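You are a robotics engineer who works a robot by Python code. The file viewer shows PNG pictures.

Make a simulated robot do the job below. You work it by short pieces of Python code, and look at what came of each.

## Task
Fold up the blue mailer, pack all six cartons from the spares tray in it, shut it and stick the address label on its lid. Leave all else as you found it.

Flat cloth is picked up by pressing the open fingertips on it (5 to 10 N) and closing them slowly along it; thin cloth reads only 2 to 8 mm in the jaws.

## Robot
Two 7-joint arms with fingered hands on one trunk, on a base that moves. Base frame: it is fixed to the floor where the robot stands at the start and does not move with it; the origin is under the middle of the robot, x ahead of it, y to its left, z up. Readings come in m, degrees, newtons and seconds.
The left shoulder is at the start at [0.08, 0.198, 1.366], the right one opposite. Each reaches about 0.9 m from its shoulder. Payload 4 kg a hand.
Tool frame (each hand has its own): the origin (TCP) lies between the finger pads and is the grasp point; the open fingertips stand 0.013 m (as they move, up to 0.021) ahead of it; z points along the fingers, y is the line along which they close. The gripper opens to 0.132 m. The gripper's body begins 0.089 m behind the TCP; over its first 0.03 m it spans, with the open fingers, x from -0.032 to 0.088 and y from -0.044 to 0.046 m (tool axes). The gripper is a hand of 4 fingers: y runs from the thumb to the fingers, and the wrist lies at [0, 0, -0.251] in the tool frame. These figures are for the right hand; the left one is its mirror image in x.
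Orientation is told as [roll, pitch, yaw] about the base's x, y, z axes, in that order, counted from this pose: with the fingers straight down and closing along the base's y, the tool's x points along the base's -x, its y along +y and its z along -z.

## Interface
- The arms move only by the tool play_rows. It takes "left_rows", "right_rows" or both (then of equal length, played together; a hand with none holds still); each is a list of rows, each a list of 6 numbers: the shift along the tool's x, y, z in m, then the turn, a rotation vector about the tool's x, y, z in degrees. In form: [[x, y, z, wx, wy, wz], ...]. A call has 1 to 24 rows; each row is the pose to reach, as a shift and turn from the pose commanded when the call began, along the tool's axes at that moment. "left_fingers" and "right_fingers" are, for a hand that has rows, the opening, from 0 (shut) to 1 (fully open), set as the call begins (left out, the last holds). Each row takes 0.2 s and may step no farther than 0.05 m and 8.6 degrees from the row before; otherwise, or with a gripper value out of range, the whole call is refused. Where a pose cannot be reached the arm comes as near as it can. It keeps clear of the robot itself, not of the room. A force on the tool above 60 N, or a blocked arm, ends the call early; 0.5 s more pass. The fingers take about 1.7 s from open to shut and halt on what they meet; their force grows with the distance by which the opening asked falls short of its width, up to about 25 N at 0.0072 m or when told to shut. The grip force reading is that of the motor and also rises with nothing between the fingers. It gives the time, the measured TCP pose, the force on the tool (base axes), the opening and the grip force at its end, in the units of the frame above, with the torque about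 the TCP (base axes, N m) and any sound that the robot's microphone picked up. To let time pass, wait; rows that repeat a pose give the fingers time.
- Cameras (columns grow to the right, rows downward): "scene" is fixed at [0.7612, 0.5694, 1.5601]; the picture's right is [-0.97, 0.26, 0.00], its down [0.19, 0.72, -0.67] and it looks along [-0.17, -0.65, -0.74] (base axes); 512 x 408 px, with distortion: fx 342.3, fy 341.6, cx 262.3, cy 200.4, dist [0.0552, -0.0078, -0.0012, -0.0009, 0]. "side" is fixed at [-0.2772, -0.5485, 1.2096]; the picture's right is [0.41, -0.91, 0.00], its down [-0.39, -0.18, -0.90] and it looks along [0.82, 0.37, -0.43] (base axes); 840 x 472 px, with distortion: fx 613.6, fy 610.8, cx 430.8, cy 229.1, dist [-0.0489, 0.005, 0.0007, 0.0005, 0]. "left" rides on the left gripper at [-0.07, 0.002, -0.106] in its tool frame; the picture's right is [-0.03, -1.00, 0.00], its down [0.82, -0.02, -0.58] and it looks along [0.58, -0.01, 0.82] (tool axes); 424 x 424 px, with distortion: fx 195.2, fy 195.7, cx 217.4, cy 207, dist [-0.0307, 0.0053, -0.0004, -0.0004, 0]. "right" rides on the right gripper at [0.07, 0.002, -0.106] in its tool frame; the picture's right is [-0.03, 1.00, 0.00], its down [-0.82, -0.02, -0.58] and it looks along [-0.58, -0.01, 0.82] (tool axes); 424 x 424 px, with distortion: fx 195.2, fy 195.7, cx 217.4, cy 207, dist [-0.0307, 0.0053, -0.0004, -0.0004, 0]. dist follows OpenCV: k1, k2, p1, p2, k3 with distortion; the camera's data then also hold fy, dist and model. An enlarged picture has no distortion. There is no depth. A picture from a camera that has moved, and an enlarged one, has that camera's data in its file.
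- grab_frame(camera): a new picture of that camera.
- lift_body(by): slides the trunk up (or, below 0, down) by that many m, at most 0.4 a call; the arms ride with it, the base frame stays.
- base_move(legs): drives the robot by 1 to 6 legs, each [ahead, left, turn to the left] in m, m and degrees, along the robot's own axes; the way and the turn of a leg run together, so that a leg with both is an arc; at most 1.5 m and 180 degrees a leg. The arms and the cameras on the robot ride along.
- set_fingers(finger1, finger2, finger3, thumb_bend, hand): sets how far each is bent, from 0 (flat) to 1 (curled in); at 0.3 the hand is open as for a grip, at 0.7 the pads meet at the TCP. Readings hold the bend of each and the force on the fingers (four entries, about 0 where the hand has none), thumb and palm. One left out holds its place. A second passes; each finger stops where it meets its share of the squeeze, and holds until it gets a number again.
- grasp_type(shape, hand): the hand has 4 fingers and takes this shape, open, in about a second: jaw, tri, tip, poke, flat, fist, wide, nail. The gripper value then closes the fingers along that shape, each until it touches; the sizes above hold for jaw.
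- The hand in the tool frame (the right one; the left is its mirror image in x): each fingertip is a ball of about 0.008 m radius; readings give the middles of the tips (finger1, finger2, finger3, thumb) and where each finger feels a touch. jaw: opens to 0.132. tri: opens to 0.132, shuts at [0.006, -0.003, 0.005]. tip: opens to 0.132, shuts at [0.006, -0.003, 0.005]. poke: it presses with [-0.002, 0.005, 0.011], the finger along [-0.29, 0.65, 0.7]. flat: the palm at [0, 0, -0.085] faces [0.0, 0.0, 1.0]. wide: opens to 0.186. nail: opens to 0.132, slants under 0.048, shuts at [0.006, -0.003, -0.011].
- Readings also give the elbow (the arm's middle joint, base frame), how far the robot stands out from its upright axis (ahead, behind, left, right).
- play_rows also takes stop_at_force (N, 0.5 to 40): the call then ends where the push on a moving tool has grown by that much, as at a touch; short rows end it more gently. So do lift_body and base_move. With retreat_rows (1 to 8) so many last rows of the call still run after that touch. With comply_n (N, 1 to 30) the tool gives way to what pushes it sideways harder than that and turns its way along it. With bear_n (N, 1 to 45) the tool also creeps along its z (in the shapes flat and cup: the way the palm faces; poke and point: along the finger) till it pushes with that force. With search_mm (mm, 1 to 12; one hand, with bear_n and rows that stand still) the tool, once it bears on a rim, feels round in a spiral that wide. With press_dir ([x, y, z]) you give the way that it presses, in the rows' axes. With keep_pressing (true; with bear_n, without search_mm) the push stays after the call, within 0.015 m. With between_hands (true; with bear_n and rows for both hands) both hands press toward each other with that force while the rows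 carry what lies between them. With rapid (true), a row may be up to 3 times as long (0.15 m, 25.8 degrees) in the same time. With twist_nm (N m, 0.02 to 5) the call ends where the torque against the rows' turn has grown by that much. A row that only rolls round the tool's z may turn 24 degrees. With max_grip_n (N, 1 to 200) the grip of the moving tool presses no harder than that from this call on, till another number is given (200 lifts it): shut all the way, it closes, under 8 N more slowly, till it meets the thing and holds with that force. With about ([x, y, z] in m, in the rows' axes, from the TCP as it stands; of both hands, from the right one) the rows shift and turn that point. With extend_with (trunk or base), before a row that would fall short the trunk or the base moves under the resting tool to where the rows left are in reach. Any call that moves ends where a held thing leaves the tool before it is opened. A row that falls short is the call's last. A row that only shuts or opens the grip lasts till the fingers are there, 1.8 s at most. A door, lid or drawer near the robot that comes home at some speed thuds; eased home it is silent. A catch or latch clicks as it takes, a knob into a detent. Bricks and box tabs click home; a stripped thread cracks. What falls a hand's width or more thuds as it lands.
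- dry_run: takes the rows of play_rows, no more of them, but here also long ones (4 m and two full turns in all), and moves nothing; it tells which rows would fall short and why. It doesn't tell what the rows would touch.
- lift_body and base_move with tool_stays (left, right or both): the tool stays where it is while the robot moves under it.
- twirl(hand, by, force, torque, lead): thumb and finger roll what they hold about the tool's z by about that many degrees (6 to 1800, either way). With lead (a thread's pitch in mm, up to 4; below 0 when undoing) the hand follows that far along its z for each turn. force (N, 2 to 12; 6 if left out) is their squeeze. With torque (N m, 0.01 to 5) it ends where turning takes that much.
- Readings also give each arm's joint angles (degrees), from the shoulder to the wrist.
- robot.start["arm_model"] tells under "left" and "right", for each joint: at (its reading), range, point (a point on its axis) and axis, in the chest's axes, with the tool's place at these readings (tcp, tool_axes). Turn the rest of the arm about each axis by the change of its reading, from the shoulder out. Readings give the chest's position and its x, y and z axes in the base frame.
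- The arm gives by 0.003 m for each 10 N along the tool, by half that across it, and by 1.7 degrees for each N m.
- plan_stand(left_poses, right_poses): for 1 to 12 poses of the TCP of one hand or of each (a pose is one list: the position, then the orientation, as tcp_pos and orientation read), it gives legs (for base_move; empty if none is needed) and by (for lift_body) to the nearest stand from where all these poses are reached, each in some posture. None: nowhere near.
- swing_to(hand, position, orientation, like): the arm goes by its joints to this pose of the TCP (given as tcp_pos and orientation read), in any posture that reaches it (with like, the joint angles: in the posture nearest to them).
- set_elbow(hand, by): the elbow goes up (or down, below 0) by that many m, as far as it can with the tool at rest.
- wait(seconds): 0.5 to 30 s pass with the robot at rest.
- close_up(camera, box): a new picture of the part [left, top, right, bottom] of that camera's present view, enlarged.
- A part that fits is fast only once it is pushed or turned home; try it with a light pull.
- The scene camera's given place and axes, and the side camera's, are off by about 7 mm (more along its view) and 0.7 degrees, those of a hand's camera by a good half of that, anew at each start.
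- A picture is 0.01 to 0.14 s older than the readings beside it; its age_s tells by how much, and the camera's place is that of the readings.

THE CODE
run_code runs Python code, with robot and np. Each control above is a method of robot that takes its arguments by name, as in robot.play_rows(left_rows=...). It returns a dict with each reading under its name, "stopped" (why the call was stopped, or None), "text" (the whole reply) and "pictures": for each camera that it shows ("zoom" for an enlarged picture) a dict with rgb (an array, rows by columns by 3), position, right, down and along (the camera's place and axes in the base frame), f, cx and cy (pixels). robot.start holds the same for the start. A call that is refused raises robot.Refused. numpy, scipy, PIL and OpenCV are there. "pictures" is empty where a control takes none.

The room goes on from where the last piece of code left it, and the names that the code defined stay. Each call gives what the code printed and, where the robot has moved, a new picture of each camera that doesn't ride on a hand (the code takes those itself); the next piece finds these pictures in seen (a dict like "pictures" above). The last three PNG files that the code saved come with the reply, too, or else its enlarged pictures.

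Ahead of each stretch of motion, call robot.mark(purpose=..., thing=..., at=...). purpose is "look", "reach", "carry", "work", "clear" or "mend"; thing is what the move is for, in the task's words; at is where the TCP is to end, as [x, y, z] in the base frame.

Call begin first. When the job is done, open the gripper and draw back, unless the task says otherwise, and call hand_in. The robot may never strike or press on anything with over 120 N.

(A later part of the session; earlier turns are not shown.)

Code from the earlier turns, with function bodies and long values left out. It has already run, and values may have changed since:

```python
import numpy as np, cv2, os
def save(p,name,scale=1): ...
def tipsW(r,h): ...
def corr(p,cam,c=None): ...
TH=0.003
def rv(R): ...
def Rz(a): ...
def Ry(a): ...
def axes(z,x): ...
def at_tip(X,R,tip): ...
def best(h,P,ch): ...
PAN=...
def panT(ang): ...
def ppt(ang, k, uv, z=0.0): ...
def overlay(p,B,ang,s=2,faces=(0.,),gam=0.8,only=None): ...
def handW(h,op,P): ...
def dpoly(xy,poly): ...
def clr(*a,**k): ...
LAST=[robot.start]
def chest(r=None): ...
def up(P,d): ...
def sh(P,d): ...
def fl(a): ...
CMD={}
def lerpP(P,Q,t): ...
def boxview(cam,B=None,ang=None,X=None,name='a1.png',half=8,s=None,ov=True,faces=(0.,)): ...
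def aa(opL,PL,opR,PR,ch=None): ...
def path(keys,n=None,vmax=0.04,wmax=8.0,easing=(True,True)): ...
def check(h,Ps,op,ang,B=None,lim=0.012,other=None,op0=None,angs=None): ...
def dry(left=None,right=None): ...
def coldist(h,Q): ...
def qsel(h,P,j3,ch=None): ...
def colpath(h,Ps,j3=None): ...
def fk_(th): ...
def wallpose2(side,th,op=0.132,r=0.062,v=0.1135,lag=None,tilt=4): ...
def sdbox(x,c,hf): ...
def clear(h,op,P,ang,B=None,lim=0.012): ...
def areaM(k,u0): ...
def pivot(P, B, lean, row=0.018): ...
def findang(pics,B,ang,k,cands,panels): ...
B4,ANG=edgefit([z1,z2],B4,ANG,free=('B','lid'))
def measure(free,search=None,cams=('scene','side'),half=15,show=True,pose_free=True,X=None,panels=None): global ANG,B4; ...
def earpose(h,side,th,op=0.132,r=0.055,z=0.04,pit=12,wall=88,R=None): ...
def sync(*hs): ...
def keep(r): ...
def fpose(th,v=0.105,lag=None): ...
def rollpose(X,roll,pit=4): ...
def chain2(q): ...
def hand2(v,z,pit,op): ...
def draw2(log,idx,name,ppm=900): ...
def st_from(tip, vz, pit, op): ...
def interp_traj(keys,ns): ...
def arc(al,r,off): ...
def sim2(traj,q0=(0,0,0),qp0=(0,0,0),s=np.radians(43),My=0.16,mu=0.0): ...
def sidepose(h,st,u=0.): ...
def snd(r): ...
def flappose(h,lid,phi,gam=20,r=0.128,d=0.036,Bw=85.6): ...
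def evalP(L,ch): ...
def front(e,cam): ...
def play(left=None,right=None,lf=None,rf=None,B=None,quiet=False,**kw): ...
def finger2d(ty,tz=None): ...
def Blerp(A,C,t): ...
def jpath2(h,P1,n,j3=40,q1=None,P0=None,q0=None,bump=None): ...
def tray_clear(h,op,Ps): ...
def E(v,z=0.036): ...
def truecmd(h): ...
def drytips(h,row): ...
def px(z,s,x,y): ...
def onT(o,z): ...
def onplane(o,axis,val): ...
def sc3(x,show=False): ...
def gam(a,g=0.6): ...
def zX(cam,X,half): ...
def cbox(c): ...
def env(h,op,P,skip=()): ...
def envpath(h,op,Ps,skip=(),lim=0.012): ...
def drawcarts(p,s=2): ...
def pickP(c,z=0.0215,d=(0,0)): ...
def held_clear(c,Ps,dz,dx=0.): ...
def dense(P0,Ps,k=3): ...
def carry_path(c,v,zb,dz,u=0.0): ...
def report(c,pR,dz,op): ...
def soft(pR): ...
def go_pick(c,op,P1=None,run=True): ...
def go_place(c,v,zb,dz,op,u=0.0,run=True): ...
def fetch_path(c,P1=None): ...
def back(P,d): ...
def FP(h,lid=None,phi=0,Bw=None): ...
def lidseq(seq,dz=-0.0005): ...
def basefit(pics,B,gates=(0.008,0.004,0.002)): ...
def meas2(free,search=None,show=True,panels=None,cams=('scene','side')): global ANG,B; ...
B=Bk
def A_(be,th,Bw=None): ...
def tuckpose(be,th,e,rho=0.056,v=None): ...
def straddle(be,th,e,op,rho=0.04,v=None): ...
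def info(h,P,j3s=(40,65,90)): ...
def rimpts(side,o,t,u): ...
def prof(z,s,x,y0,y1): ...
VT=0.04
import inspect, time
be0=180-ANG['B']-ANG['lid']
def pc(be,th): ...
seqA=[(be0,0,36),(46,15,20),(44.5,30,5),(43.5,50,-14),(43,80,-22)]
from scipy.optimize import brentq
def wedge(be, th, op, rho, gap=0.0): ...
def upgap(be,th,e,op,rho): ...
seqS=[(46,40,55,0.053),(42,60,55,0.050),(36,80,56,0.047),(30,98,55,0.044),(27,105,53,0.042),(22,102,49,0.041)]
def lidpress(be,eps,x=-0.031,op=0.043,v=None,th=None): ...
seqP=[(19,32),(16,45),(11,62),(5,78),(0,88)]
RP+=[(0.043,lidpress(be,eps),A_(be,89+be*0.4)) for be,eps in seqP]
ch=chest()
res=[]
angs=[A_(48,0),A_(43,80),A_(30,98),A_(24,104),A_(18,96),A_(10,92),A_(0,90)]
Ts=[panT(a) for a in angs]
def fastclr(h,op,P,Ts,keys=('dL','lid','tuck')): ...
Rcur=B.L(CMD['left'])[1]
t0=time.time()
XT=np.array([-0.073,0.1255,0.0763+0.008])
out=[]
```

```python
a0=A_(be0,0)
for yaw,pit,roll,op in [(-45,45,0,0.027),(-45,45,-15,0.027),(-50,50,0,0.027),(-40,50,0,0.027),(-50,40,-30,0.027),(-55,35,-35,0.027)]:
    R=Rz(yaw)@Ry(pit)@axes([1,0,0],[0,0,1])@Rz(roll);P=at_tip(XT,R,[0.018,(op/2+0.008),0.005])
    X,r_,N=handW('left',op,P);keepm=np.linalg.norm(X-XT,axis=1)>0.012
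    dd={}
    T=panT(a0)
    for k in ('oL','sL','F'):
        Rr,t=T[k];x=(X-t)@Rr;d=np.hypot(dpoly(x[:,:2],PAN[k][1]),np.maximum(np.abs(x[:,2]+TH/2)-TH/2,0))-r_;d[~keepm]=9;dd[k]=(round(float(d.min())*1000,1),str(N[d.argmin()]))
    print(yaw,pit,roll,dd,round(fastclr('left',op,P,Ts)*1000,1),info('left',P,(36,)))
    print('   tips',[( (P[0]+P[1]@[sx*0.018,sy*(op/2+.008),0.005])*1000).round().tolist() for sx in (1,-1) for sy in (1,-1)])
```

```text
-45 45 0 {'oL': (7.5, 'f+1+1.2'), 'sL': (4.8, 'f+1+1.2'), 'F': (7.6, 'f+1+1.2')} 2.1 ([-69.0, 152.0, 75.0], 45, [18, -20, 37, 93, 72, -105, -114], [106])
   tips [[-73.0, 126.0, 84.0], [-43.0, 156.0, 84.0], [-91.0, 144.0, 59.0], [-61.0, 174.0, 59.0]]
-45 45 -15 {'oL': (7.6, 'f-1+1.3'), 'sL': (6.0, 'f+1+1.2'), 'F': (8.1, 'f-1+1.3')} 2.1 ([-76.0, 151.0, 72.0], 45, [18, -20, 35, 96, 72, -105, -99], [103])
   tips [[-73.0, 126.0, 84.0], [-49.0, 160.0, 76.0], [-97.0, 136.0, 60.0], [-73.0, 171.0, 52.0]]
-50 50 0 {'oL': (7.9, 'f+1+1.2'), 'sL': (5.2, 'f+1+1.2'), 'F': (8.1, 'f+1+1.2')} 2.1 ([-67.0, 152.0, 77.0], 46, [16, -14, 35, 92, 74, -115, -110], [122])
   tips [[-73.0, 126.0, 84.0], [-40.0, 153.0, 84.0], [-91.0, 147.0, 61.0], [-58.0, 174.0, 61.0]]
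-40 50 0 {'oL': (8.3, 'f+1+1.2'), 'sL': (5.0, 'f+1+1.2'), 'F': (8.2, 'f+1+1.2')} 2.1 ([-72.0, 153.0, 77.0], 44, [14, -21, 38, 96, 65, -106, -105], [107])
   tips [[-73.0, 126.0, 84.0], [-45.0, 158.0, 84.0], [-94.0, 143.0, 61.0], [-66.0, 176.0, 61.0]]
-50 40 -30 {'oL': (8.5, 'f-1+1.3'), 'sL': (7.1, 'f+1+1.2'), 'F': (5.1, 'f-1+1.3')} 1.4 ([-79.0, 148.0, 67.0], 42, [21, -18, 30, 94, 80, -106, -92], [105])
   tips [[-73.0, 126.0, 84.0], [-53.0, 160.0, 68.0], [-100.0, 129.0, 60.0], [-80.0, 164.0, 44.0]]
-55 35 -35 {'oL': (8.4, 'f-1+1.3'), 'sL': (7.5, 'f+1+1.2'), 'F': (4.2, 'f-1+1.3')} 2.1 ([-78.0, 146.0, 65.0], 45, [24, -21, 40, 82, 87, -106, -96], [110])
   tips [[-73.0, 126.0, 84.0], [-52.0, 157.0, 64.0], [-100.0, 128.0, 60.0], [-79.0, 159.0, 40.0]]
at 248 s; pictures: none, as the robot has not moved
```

```python
RLh=Rz(-45)@Ry(45)@axes([1,0,0],[0,0,1]);TIPL=[0.018,0.0215,0.005]
XT=np.array([-0.0725,0.1255,0.0843])
HPL=at_tip(XT,RLh,TIPL)
PL0=B.L(CMD['left'])
Rm=Rz(-14)@Ry(36)@axes([1,0,0],[0,0,1])
kL=[PL0,(np.array([-0.092,0.140,0.116]),Rm),up(HPL,0.012)]
PRpre=back(tuckpose(be0,0,36),0.033)
pR=jpath2('right',B.W(PRpre),15,j3=45,bump=B.R@np.array([-0.02,0,0.0]))
pL=[B.W(P) for P in path(kL,n=15)]
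check('left',pL,0.027,a0,other=(0.027,pR));check('right',pR,0.027,a0)
print(colpath('left',pL),colpath('right',pR))
dry(pL,pR)
print([(B.L(P)[0]*1000).round().tolist() for P in pR])
```

```text
left 15 rows; step [0.006 4.62 ] margin 23 (0, array([-21., -43.,  26., 113., -39., -34., -31.])) 
   clear {'F': (10.7, 'f-1+1.3', 11), 'eFL': (10.5, 'f-1+1.3', 12), 'oL': (7.8, 'f-1+1.3', 13), 'sL': (11.2, 'f+1+1.3', 14)} 
   arms (78, 'f+1+1.0', 'f-1+1.0', 7)
right 15 rows; step [0.016 7.494] margin 31 (0, array([-35., -35.,  20., 114., -47., -49., -17.])) 
   clear {'tuck': (-8.7, 'f-1-1.2', 8)} 
   arms (999,)
[118, 109, 98, 89, 81, 77, 74, 73, 75, 79, 84, 92, 100, 105, 109] [141, 143, 146, 148, 151, 155, 155, 156, 156, 156, 157, 157, 158, 159, 159]
DRY: every row is in reach
left fingertips at the last pose, as now bent (base frame): [[0.726, 0.036, 0.833], [0.726, 0.01, 0.857], [0.768, 0.012, 0.858], [0.767, 0.038, 0.832]]
right fingertips at the last pose, as now bent (base frame): [[0.633, -0.045, 0.999], [0.657, -0.018, 0.998], [0.675, -0.035, 1.033], [0.651, -0.062, 1.033]]
[[-95.0, -111.0, 130.0], [-90.0, -106.0, 140.0], [-87.0, -97.0, 151.0], [-85.0, -87.0, 162.0], [-84.0, -75.0, 171.0], [-84.0, -62.0, 181.0], [-84.0, -49.0, 190.0], [-85.0, -35.0, 199.0], [-86.0, -21.0, 208.0], [-87.0, -8.0, 217.0], [-88.0, 5.0, 226.0], [-90.0, 17.0, 236.0], [-92.0, 29.0, 247.0], [-94.0, 36.0, 253.0], [-95.0, 40.0, 257.0]]
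at 248 s; pictures: scene, side
```

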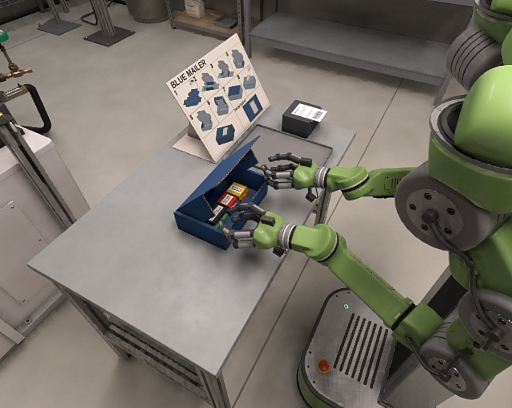

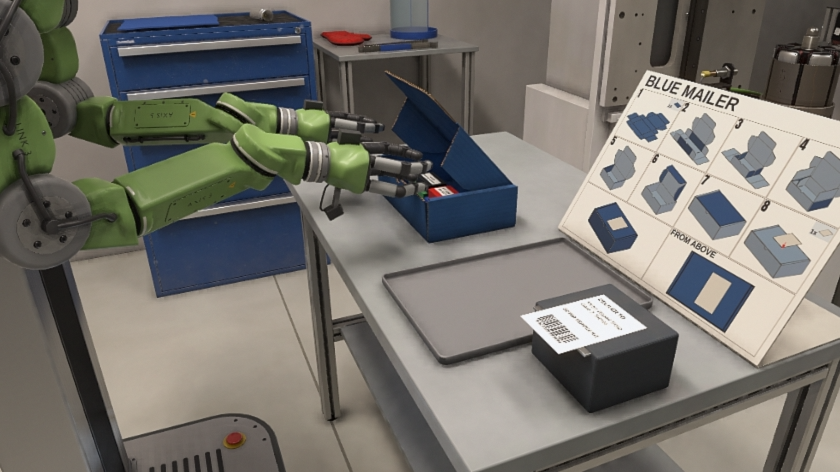

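```python
PG=tuckpose(be0,0,36);PR0=B.L(CMD['right'])
PRpre=back(PG,0.040)
mid=lerpP(PR0,PRpre,0.55);mid=(np.array([-0.122,-0.035,0.212]),mid[1])
kR=[PR0,mid,PRpre,PG]
for Rm,pm in [(Rz(-14)@Ry(36),[-0.092,0.140,0.116]),(Rz(-10)@Ry(44),[-0.085,0.150,0.118]),(Rz(-8)@Ry(42),[-0.08,0.155,0.12]),(Rz(-20)@Ry(50),[-0.085,0.150,0.112])]:
    kL=[PL0,(np.array(pm),Rm@axes([1,0,0],[0,0,1])),up(HPL,0.012),up(HPL,0.003)]
    pL=[B.W(P) for P in path(kL,n=16)];print(min(colpath('left',pL)));check('left',pL,0.027,a0,lim=0.008)
pR=[B.W(P) for P in path(kR,n=17)]
check('right',pR,0.027,a0);print(colpath('right',pR))
print([(B.L(P)[0]*1000).round().tolist() for P in pR])
print([clr('right',0.027,B.L(P),a0,B,0.02) for P in pR])
```

```text
74
left 16 rows; step [0.011 4.462] margin 23 (0, array([-21., -43.,  25., 113., -39., -34., -30.])) 
   clear {'oL': (5.1, 'f+1+1.3', 15), 'eFL': (7.7, 'f+1+1.3', 15), 'sL': (2.4, 'f+1+1.3', 15), 'iL': (3.6, 'f+1+1.3', 15)} 
   arms (999,)
87
left 16 rows; step [0.012 5.1  ] margin 22 (0, array([-21., -44.,  28., 112., -38., -34., -30.])) 
   clear {'oL': (5.1, 'f+1+1.3', 15), 'eFL': (7.7, 'f+1+1.3', 15), 'sL': (2.4, 'f+1+1.3', 15), 'iL': (3.6, 'f+1+1.3', 15)} 
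   arms (999,)
86
left 16 rows; step [0.012 5.062] margin 22 (0, array([-21., -44.,  28., 111., -38., -34., -31.])) 
   clear {'oL': (5.1, 'f+1+1.3', 15), 'eFL': (7.7, 'f+1+1.3', 15), 'sL': (2.4, 'f+1+1.3', 15), 'iL': (3.6, 'f+1+1.3', 15)} 
   arms (999,)
86
left 16 rows; step [0.011 5.175] margin 22 (0, array([-21., -44.,  27., 112., -38., -34., -31.])) 
   clear {'oL': (5.1, 'f+1+1.3', 15), 'eFL': (7.7, 'f+1+1.3', 15), 'sL': (2.4, 'f+1+1.3', 15), 'iL': (3.6, 'f+1+1.3', 15)} 
   arms (999,)
right 17 rows; step [0.022 6.793] margin 25 (5, array([-43., -41.,  36., 118., -25., -68., -59.])) 
   clear {'tuck': (9.5, 'f-1-1.3', 15)} 
   arms (999,)
[142, 145, 149, 151, 153, 153, 153, 153, 154, 158, 159, 158, 158, 159, 159, 159, 158]
[[-100.0, -109.0, 130.0], [-105.0, -102.0, 140.0], [-110.0, -92.0, 154.0], [-115.0, -81.0, 167.0], [-118.0, -70.0, 179.0], [-120.0, -59.0, 190.0], [-121.0, -49.0, 200.0], [-122.0, -40.0, 208.0], [-122.0, -30.0, 216.0], [-121.0, -20.0, 223.0], [-120.0, -8.0, 231.0], [-119.0, 4.0, 239.0], [-116.0, 17.0, 248.0], [-111.0, 31.0, 256.0], [-95.0, 40.0, 258.0], [-77.0, 40.0, 245.0], [-68.0, 40.0, 237.0]]
[{}, {}, {}, {}, {}, {}, {}, {}, {}, {}, {}, {}, {}, {}, {'tuck': (19.4, 'f-1-1.3')}, {'tuck': (9.5, 'f-1-1.3')}, {'tuck': (11.3, 'f+1-1.3')}]
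at 248 s; pictures: none, as the robot has not moved
```

```python
kL=[PL0,(np.array([-0.085,0.150,0.118]),Rz(-10)@Ry(44)@axes([1,0,0],[0,0,1])),up(HPL,0.014),up(HPL,0.004)]
pL=[B.W(P) for P in path(kL,n=17)]
kR=[PR0,mid,back(PG,0.042),PG]
pR=[B.W(P) for P in path(kR,n=17)]
check('right',pR,0.027,a0)
dry(pL,pR)
robot.mark(purpose='reach',thing='tuck flap of the blue mailer',at=fl(pR[-1][0]))
r=play(pL,pR)
z=boxview('side',half=25,name='a1.png',ang=a0);z=boxview('scene',half=25,name='a2.png',ang=a0)
p=robot.grab_frame(camera='left')['pictures']['left'];save(overlay(corr(p,'left'),B,a0,2),'a3.png')
print((B.l(tipsW(r,'left'))*1000).round(1))
```

```text
right 17 rows; step [0.022 6.817] margin 25 (5, array([-43., -41.,  37., 118., -25., -68., -59.])) 
   clear {'tuck': (9.5, 'f-1-1.3', 15)} 
   arms (999,)
DRY: every row is in reach
left fingertips at the last pose, as now bent (base frame): [[0.726, 0.036, 0.825], [0.726, 0.01, 0.849], [0.768, 0.012, 0.85], [0.767, 0.038, 0.824]]
right fingertips at the last pose, as now bent (base frame): [[0.652, -0.063, 0.979], [0.676, -0.036, 0.979], [0.695, -0.053, 1.013], [0.671, -0.08, 1.013]]
STOPPED: stopped in row 11 (left hand): the arm was blocked (arm near the robot's body); the commanded pose is now the measured one
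| stopped in row 11 (left hand): the arm was blocked (arm near the robot's body); the commanded pose is now the measured one
L [-81.5 150.2 115.4] z [ 0.67 -0.19 -0.72] F [ 0.5 -0.4 -0.6] M [0.   0.01 0.01] op 0.0267 grip 0.0 ff [0.0, 0.1, 0.0, 0.0, 0.0, 0.1] q [  5 -56  74  87  37 -76 -90]
R [-123.6  -28.1  217.1] z [ 0.89  0.08 -0.45] F [ 0.5  1.  -0.4] M [-0.01 -0.01  0.01] op 0.028 grip 0.1 ff [0.1, 0.1, 0.0, 0.1, 0.0, 0.0] q [-47 -56  71  98 -20 -77 -77]
t 250.6 chest z 1.2522
[[-96.1 132.2  98.9]
 [-71.  125.6 122.9]
 [-61.  166.2 123.9]
 [-85.  172.6  99.4]]
at 251 s; pictures: scene, side, a1.png, a2.png, a3.png
```

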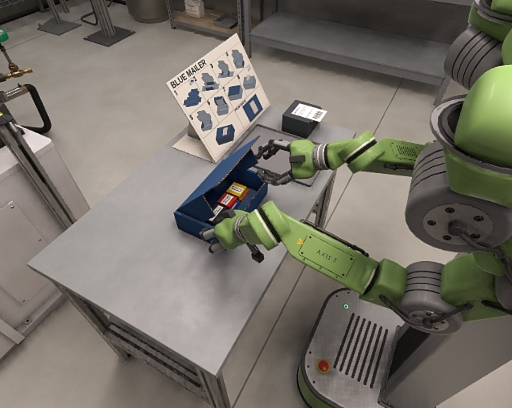

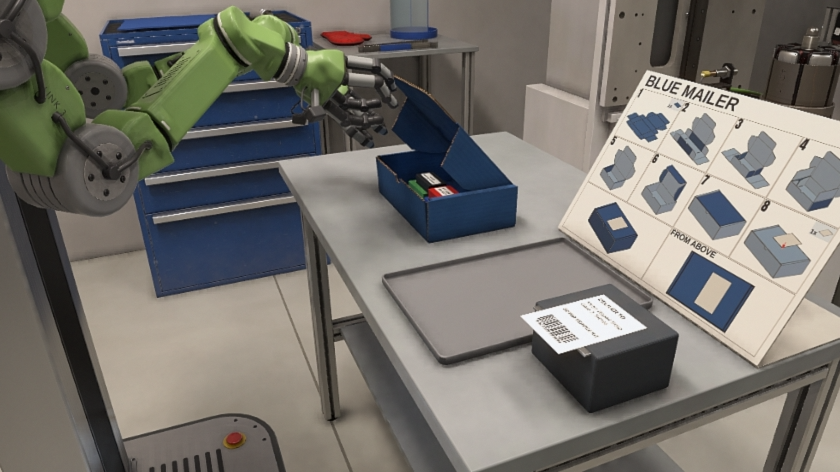

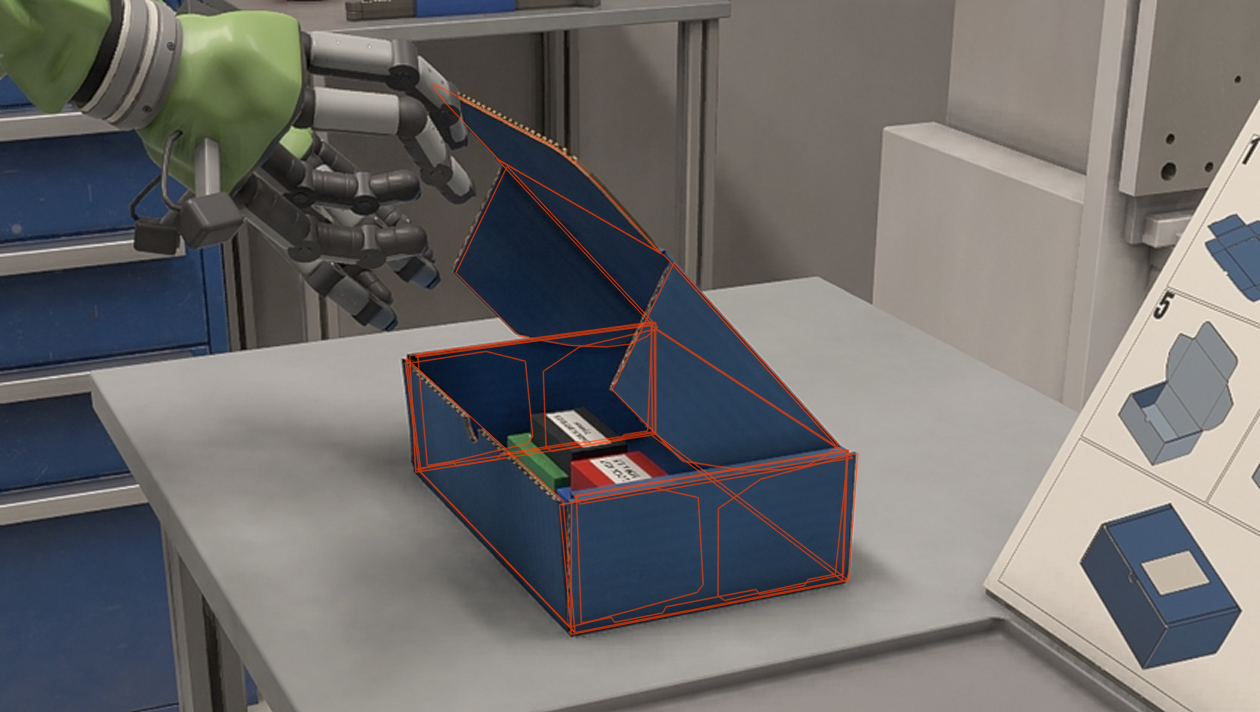

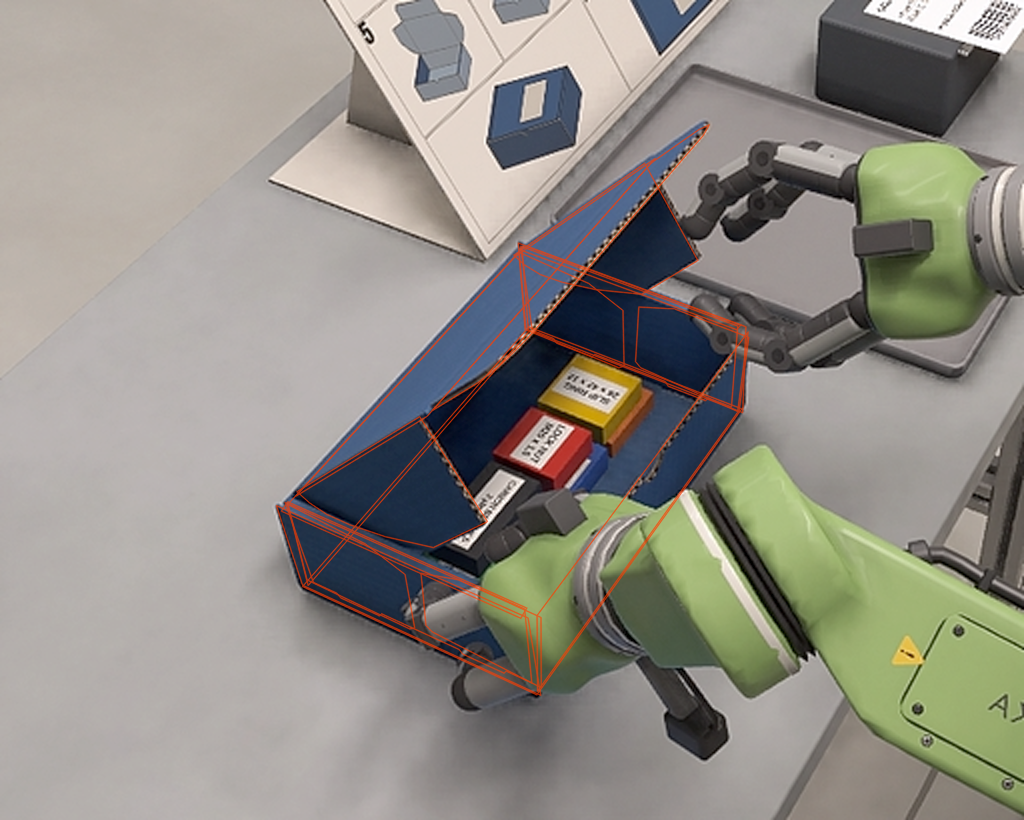

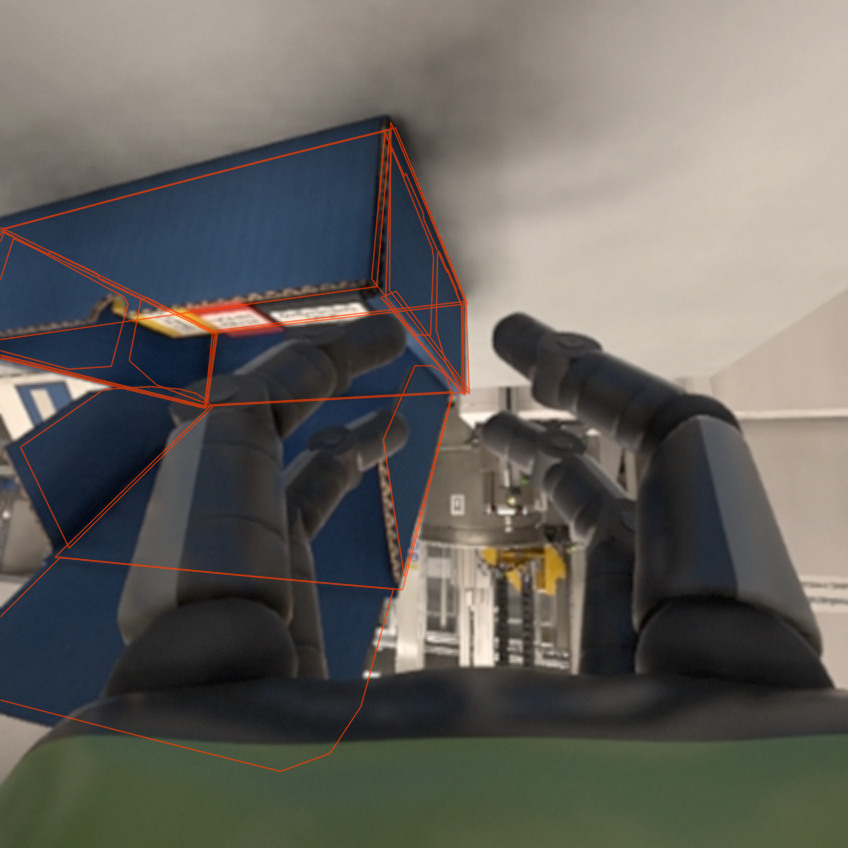

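```python
print('now',coldist('left',np.radians(np.array(LAST[0]['left_joint angles']))))
print('old path j3=74',colpath('left',pL,74))
PL1=B.L(CMD['left']);print(PL1)
for yaw,pit,roll in [(-45,45,0),(-45,55,0),(-30,55,15),(-30,65,15),(-15,55,30),(-15,65,30),(-60,45,0),(-60,55,-15),(-45,65,0),(-15,45,30),(0,55,45)]:
    R=Rz(yaw)@Ry(pit)@axes([1,0,0],[0,0,1])@Rz(roll);P=at_tip(XT,R,TIPL)
    ps=[B.W(Q) for Q in path([PL1,up(P,0.014),up(P,0.004)],n=8)]
    print(yaw,pit,roll,round(fastclr('left',0.027,P,Ts)*1000,1),round(fastclr('left',0.027,P,Ts[:1],('oL','sL','iL','F'))*1000,1),info('left',P,(40,60,75,90)),colpath('left',ps,74))
```

```text
now 0.05704530675086632
old path j3=74 [116, 109, 101, 96, 88, 80, 72, 65, 59, 53, 50, 49, 50, 53, 57, 59, 59]
(array([-0.0825,  0.1505,  0.1162]), array([[ 0.6894, -0.2683,  0.6728],
       [-0.1911, -0.9633, -0.1883],
       [ 0.6987,  0.0012, -0.7154]]))
-45 45 0 1.8 -0.5 ([-69.0, 152.0, 75.0], 46, [18, -20, 37, 93, 72, -105, -114], [101, 75, 57, 44]) [54, 50, 48, 48, 52, 56, 59, 59]
-45 55 0 1.8 -0.5 ([-70.0, 153.0, 78.0], 46, [13, -14, 34, 96, 68, -117, -101], [114, 87, 69, 56]) [55, 53, 54, 57, 62, 69, 72, 72]
-30 55 15 1.7 -0.5 ([-71.0, 154.0, 82.0], 43, [9, -22, 40, 98, 55, -106, -106], [103, 77, 62, 51]) [56, 55, 55, 57, 59, 62, 63, 63]
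-30 65 15 0.7 -0.5 ([-71.0, 154.0, 84.0], 42, [5, -17, 43, 93, 56, -121, -94], [124, 96, 79, 68]) [57, 58, 61, 65, 72, 79, 82, 82]
-15 55 30 0.3 -0.5 ([-72.0, 154.0, 86.0], 39, [3, -20, 31, 108, 42, -103, -103], [100, 78, 67, 61]) [57, 58, 59, 62, 64, 66, 68, 67]
-15 65 30 -0.2 -0.5 ([-72.0, 154.0, 87.0], 45, [1, -21, 47, 93, 45, -116, -95], [121, 95, 81, 72]) [58, 59, 64, 68, 74, 80, 83, 82]
-60 45 0 1.8 -0.5 ([-62.0, 150.0, 75.0], 47, [20, -14, 43, 78, 83, -117, -122], [126, 101, 84, 73]) [53, 50, 49, 55, 64, 76, 85, 85]
-60 55 -15 1.8 -0.5 ([-69.0, 152.0, 75.0], 42, [16, -16, 50, 76, 76, -122, -100], [133, 104, 86, 74]) [54, 53, 55, 61, 70, 82, 88, 89]
-45 65 0 1.6 -0.5 ([-70.0, 154.0, 81.0], 39, [8, -17, 49, 83, 63, -124, -94], [131, 104, 86, 73]) [56, 56, 60, 66, 73, 83, 89, 87]
-15 45 30 0.6 -0.5 ([-72.0, 154.0, 84.0], 37, [5, -28, 31, 110, 39, -83, -115], [83, 64, 56, 54]) [57, 57, 57, 57, 57, 57, 56, 57]
0 55 45 -1.1 -0.5 ([-73.0, 153.0, 90.0], 39, [-5, -23, 35, 107, 29, -101, -99], [105, 88, 81, 79]) [58, 61, 66, 70, 75, 79, 82, 81]
at 251 s; pictures: none, as the robot has not moved
```

```python
RLh=Rz(-45)@Ry(65)@axes([1,0,0],[0,0,1]);HPL=at_tip(XT,RLh,TIPL)
kL=[PL1,(np.array([-0.076,0.155,0.108]),Rz(-18)@Ry(62)@axes([1,0,0],[0,0,1])),up(HPL,0.013),up(HPL,0.004)]
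pL=[B.W(P) for P in path(kL,n=10)]
print(colpath('left',pL,74),colpath('left',pL,90))
PR1=B.L(CMD['right'])
m2=lerpP(PR1,back(PG,0.042),0.55);m2=(np.array([-0.121,0.008,0.243]),m2[1])
pR=[B.W(P) for P in path([PR1,m2,back(PG,0.042),PG],n=10)]
check('left',pL,0.027,a0,other=(0.027,pR));check('right',pR,0.027,a0)
print(colpath('right',pR,74))
print([clr('right',0.027,B.L(P),a0,B,0.02) for P in pR])
print([min(aa(0.027,B.W(HPL),o,B.W(PR),chest())) if 0 else aa(0.027,B.W(HPL),o,B.W(PR),chest()) for o,PR,_ in RP])
dry(pL,pR)
```

```text
[59, 63, 70, 78, 82, 83, 86, 87, 89, 87] [55, 58, 62, 66, 68, 69, 71, 72, 73, 72]
left 10 rows; step [0.01  5.732] margin 36 (0, array([  5., -30.,  39., 110.,  42., -95., -79.])) 
   clear {'dL': (8.8, 'f+1+1.2', 2), 'F': (11.7, 'f+1+1.2', 9), 'eFL': (8.7, 'f+1+1.3', 9), 'oL': (6.1, 'f+1+1.3', 9), 'sL': (3.4, 'f+1+1.3', 9), 'iL': (4.6, 'f+1+1.3', 9)} 
   arms (67, 'palm', 'f-1+1.1', 8)
right 10 rows; step [0.022 5.642] margin 30 (1, array([-49., -30.,  41., 117., -11., -94., -86.])) 
   clear {'tuck': (9.9, 'f-1-1.3', 8)} 
   arms (999,)
[155, 156, 158, 161, 165, 172, 168, 162, 159, 158]
[{}, {}, {}, {}, {}, {}, {}, {'tuck': (15.9, 'f-1-1.3')}, {'tuck': (9.9, 'f-1-1.3')}, {'tuck': (11.3, 'f+1-1.3')}]
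[(74, 'palm', 'f-1+1.1'), (65, 'palm', 'f-1+1.1'), (57, 'f+1+1.0', 'f-1+1.1'), (45, 'f+1+1.0', 'f-1+1.1'), (42, 'f+1+1.1', 'f-1+1.1'), (69, 'palm', 'f-1+1.1'), (61, 'f+1+1.0', 'f-1+1.2'), (47, 'f+1+1.0', 'f-1+1.2'), (43, 'f+1+1.1', 'f-1+1.2'), (42, 'f+1+1.1', 'f-1+1.2'), (42, 'f+1+1.1', 'f-1+1.2'), (43, 'f+1+1.1', 'f-1+1.2'), (43, 'f+1+1.1', 'f-1+1.3'), (44, 'f+1+1.1', 'f-1+1.3'), (45, 'f+1+1.1', 'f-1+1.3'), (47, 'palm', 'block')]
DRY: every row is in reach
left fingertips at the last pose, as now bent (base frame): [[0.724, 0.043, 0.835], [0.726, 0.01, 0.849], [0.768, 0.012, 0.85], [0.766, 0.046, 0.835]]
right fingertips at the last pose, as now bent (base frame): [[0.652, -0.063, 0.979], [0.676, -0.036, 0.979], [0.695, -0.053, 1.013], [0.67, -0.08, 1.013]]
at 251 s; pictures: scene, side
```

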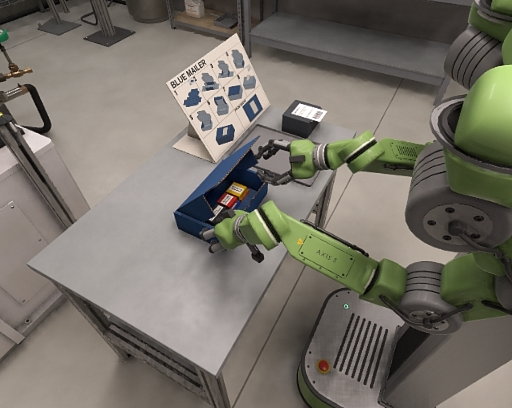

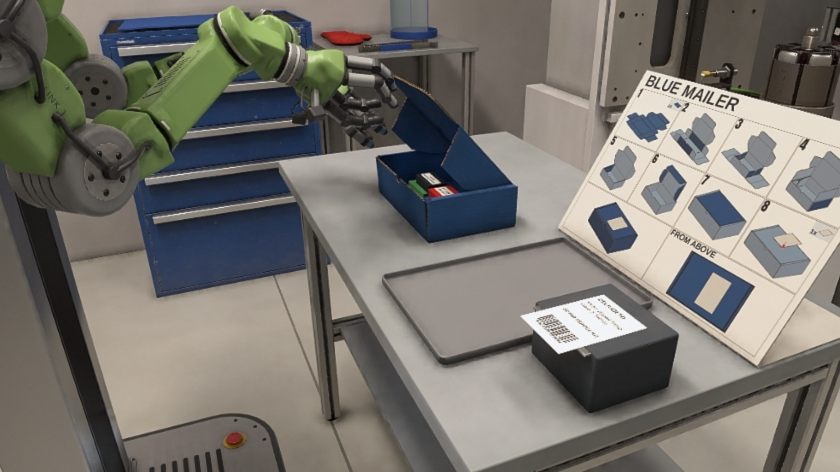

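```python
robot.mark(purpose='reach',thing='tuck flap of the blue mailer',at=fl(pR[-1][0]))
r=play(pL,pR)
z=boxview('side',half=25,name='a1.png',ang=a0);z=boxview('scene',half=25,name='a2.png',ang=a0)
p=robot.grab_frame(camera='left')['pictures']['left'];save(overlay(corr(p,'left'),B,a0,2),'a3.png')
print((B.l(tipsW(r,'left'))*1000).round(1))
```

```text
L [-69.  152.8  84.7] z [ 0.3  -0.3  -0.91] F [-0.6 -0.8 -0.6] M [-0.   -0.04  0.02] op 0.0267 grip 0.1 ff [0.0, 0.0, 0.1, 0.1, 0.1, 0.0] q [   8  -33   81   58   56 -110 -104]
R [-67.5  40.9 237.3] z [ 0.81  0.   -0.59] F [-0.5  0.5 -0.4] M [-0.03 -0.03  0.02] op 0.028 grip 0.1 ff [0.0, 0.1, 0.0, 0.0, 0.1, 0.0] q [ -48  -32   82   69   -9  -95 -110]
t 253.8 chest z 1.2523
[[-94.  147.8  72.2]
 [-70.8 125.1  86.4]
 [-41.9 155.4  87.6]
 [-64.5 177.4  72.6]]
at 254 s; pictures: scene, side, a1.png, a2.png, a3.png
```

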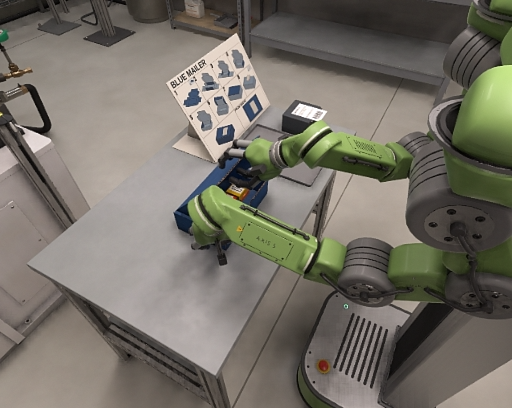

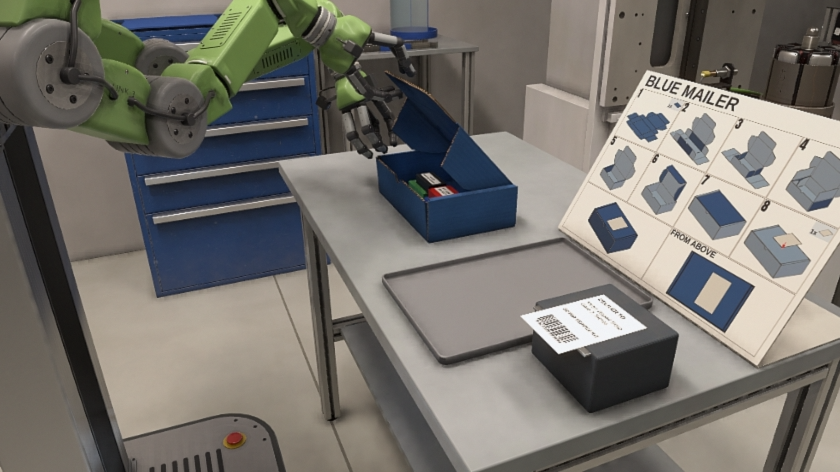

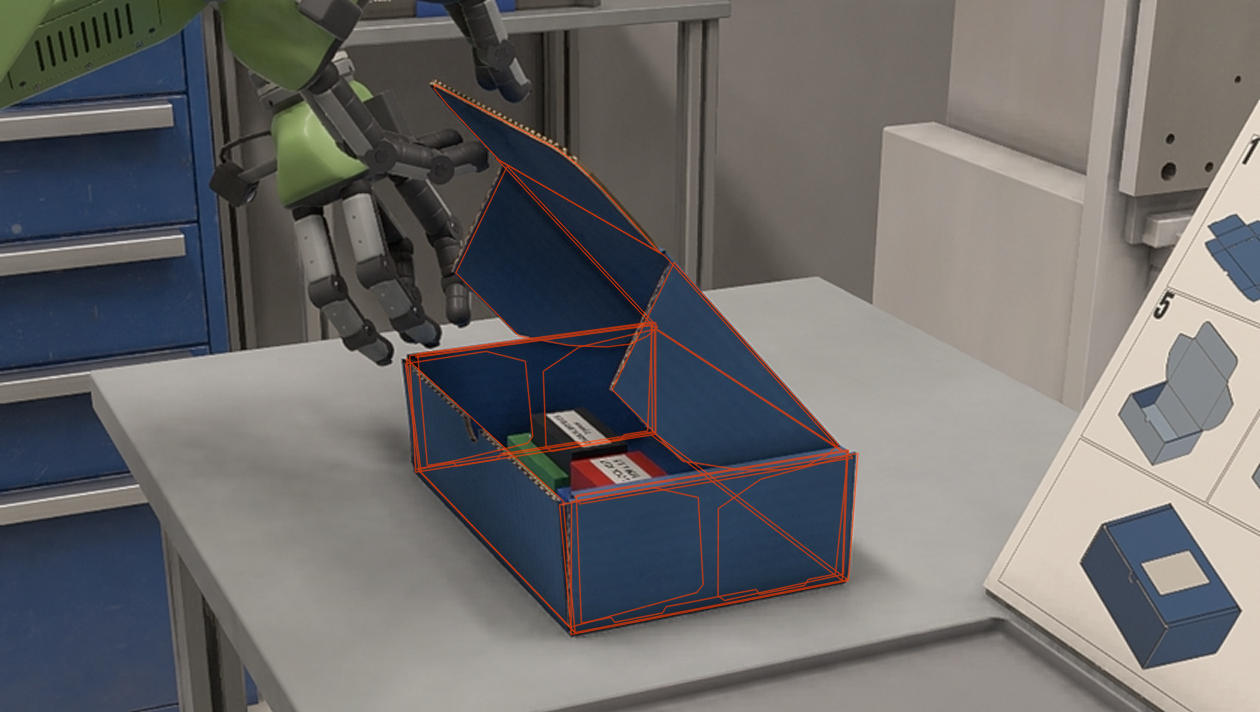

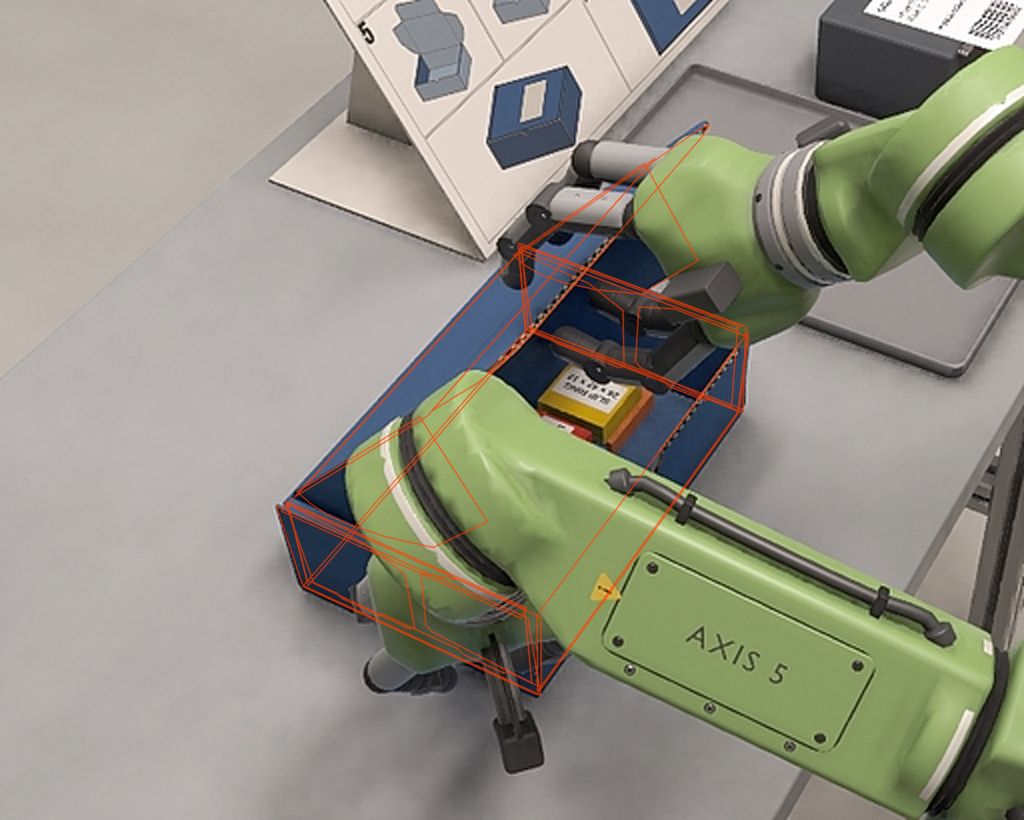

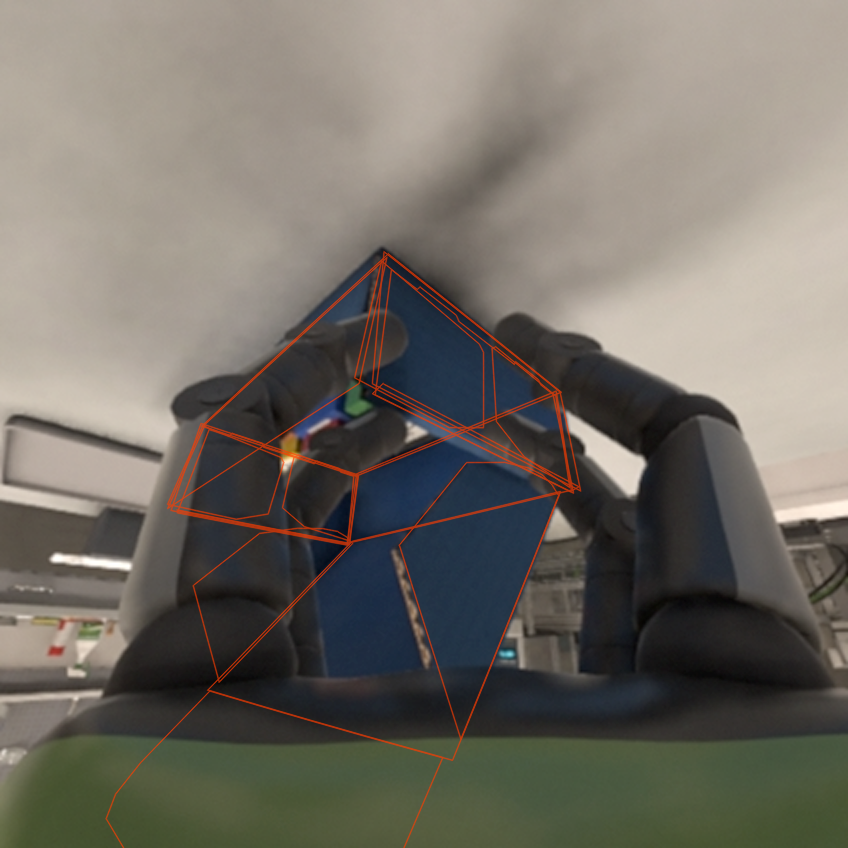

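```python
Ph=B.W(sh(HPL,[-0.001,0.0005,0.0]))
robot.mark(purpose='work',thing='left wall of the blue mailer',at=fl(Ph[0]-[0,0,0.005]))
pd=fl(CMD['left'][1].T@np.array([0,0,-1.]))
r=play([Ph]*6,None,bear_n=15,press_dir=pd,keep_pressing=True)
print((B.l(tipsW(r,'left'))*1000).round(1))
z=boxview('side',half=25,name='a1.png',ang=a0,ov=False)
p=robot.grab_frame(camera='left')['pictures']['left'];save(overlay(corr(p,'left'),B,a0,2),'a3.png')
```

```text
| heard: click, click
L [-71.1 155.5  75.8] z [ 0.31 -0.32 -0.9 ] F [-1.7  3.8 15. ] M [-0.41 -0.05 -0.07] op 0.0268 grip 0.0 ff [0.0, 15.2, 0.0, 0.0, 0.1, 0.1] q [   9  -33   79   59   55 -108 -107]
R [-68.7  42.  237.5] z [ 0.81  0.   -0.59] F [-0.5 -0.9  0.3] M [0.01 0.01 0.01] op 0.028 grip 0.1 ff [0.1, 0.1, 0.0, 0.0, 0.1, 0.0] q [ -48  -32   82   69   -9  -95 -110]
t 255.4 chest z 1.2508
[[-95.9 150.3  62.9]
 [-70.6 130.8  80. ]
 [-44.1 158.1  79.1]
 [-66.3 180.   63.4]]
at 255 s; pictures: scene, side, a1.png, a3.png
```

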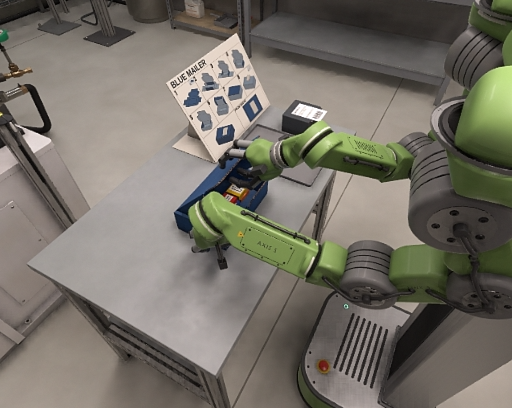

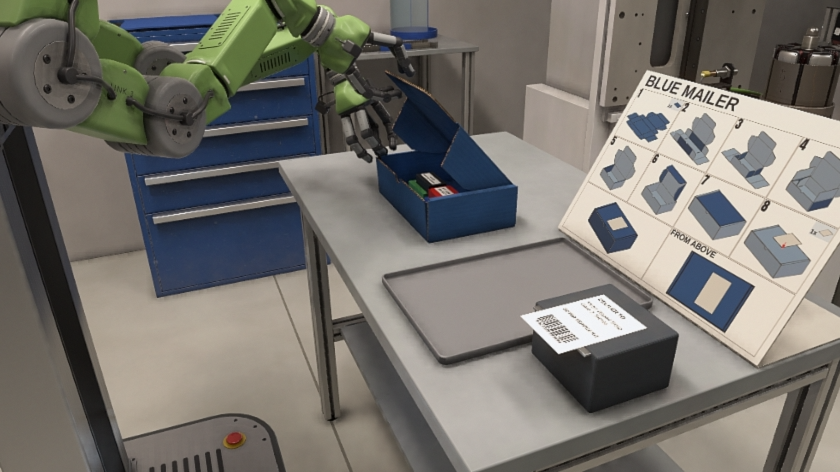

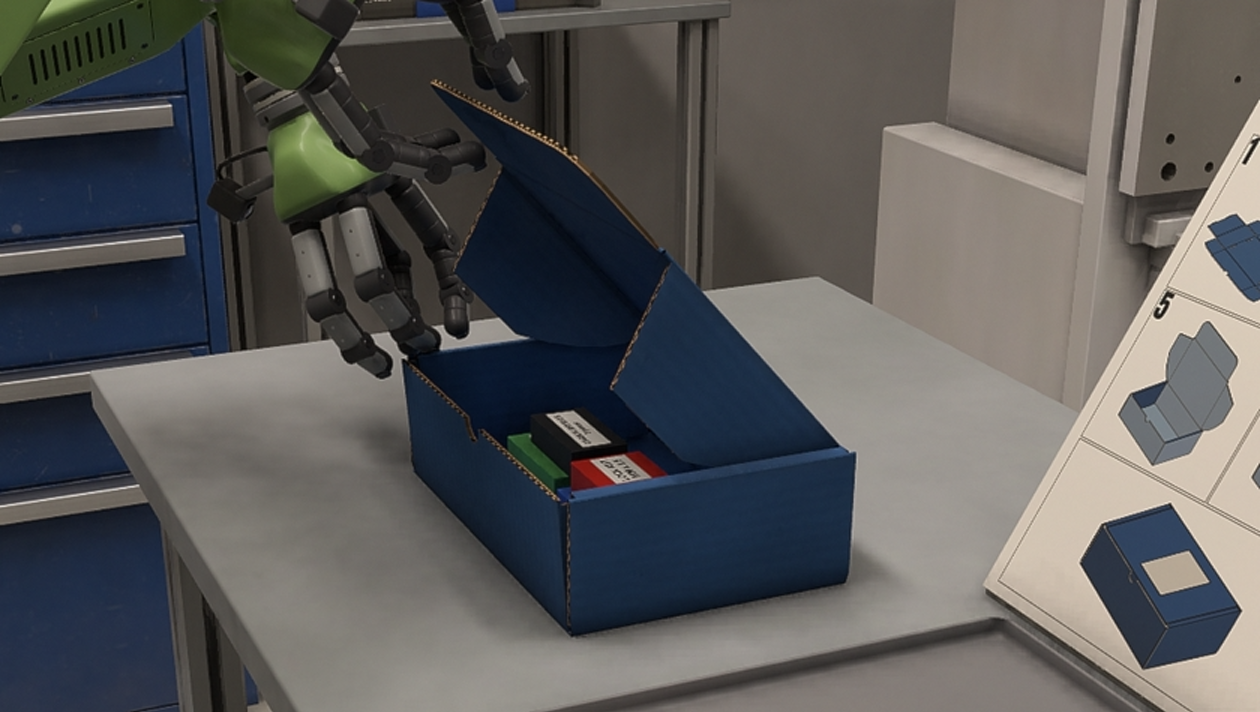

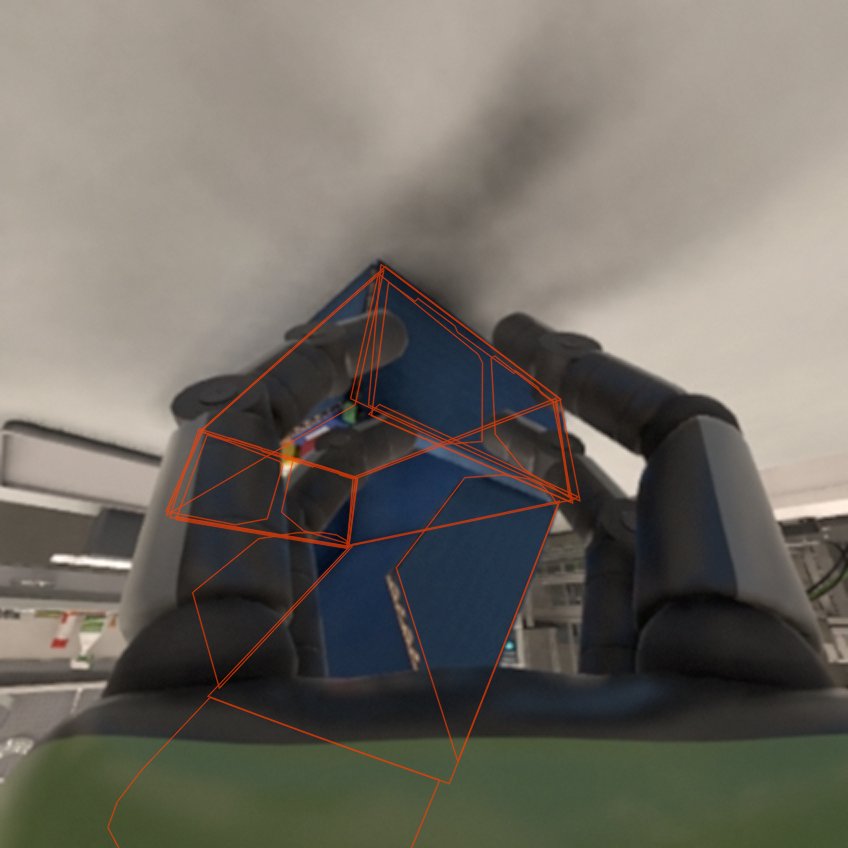

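```python
zL0=zX('side',B.w(np.array([[-0.085,0.125,0.06],[0.085,0.125,0.09],[-0.085,0.125,0.09]])),4);save(cv2.resize(gam(zL0['rgb'],0.6) if 0 else zL0['rgb'],None,fx=1.3,fy=1.3),'a1.png')
seqA=[(be0,0,36),(46,15,21),(44.5,30,6),(43.5,50,-11),(43.5,70,-21),(43.5,86,-24)]
kR=[tuckpose(*s) for s in seqA];kR[0]=B.L(CMD['right'])
pRl=path(kR,n=13);pR=[B.W(P) for P in pRl]
for s in seqA: print(s,info('right',tuckpose(*s)),clr('right',0.003,tuckpose(*s),A_(s[0],s[1]),B,0.03),aa(0.027,CMD['left'],0.003,B.W(tuckpose(*s))))
print(colpath('right',pR,80))
dry(None,pR)
```

```text
(np.float64(48.16852818362438), 0, 36) ([-68.0, 40.0, 237.0], 45, [-48, -13, 49, 94, -2, -107, -112], [158, 156, 163]) {'tuck': (-0.4, 'f+1-1.3')} (78, 'palm', 'f-1+1.1')
(46, 15, 21) ([-84.0, 40.0, 219.0], 43, [-54, -23, 45, 97, -28, -86, -107], [161, 169, 166]) {'tuck': (-0.3, 'f+1-1.3')} (69, 'palm', 'f-1+1.1')
(44.5, 30, 6) ([-93.0, 40.0, 200.0], 41, [-58, -21, 30, 98, -53, -72, -93], [163, 163, 163]) {'tuck': (-0.3, 'f+1-1.3')} (64, 'palm', 'f-1+1.1')
(43.5, 50, -11) ([-97.0, 40.0, 176.0], 40, [-58, -21, 28, 82, -85, -69, -63], [163, 165, 171]) {'tuck': (-0.2, 'f+1-1.3')} (48, 'f+1+1.0', 'f-1+1.1')
(43.5, 70, -21) ([-91.0, 40.0, 157.0], 44, [-55, -21, 40, 55, -101, -77, -38], [163, 168, 167]) {'tuck': (-0.2, 'f+1+1.3')} (43, 'f+1+1.1', 'f-1+1.1')
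(43.5, 86, -24) ([-82.0, 40.0, 144.0], 42, [-53, -17, 41, 44, -105, -82, -29], [160, 161, 160]) {'F': (11.9, 'f+1+1.0'), 'tuck': (-0.7, 'f+1+1.3')} (41, 'f+1+1.1', 'f-1+1.1')
[162, 168, 170, 165, 163, 163, 163, 164, 166, 171, 172, 164, 160]
DRY: every row is in reach
right fingertips at the last pose, as now bent (base frame): [[0.658, -0.068, 0.889], [0.682, -0.042, 0.888], [0.67, -0.03, 0.927], [0.645, -0.057, 0.927]]
at 255 s; pictures: scene, side, a1.png
```

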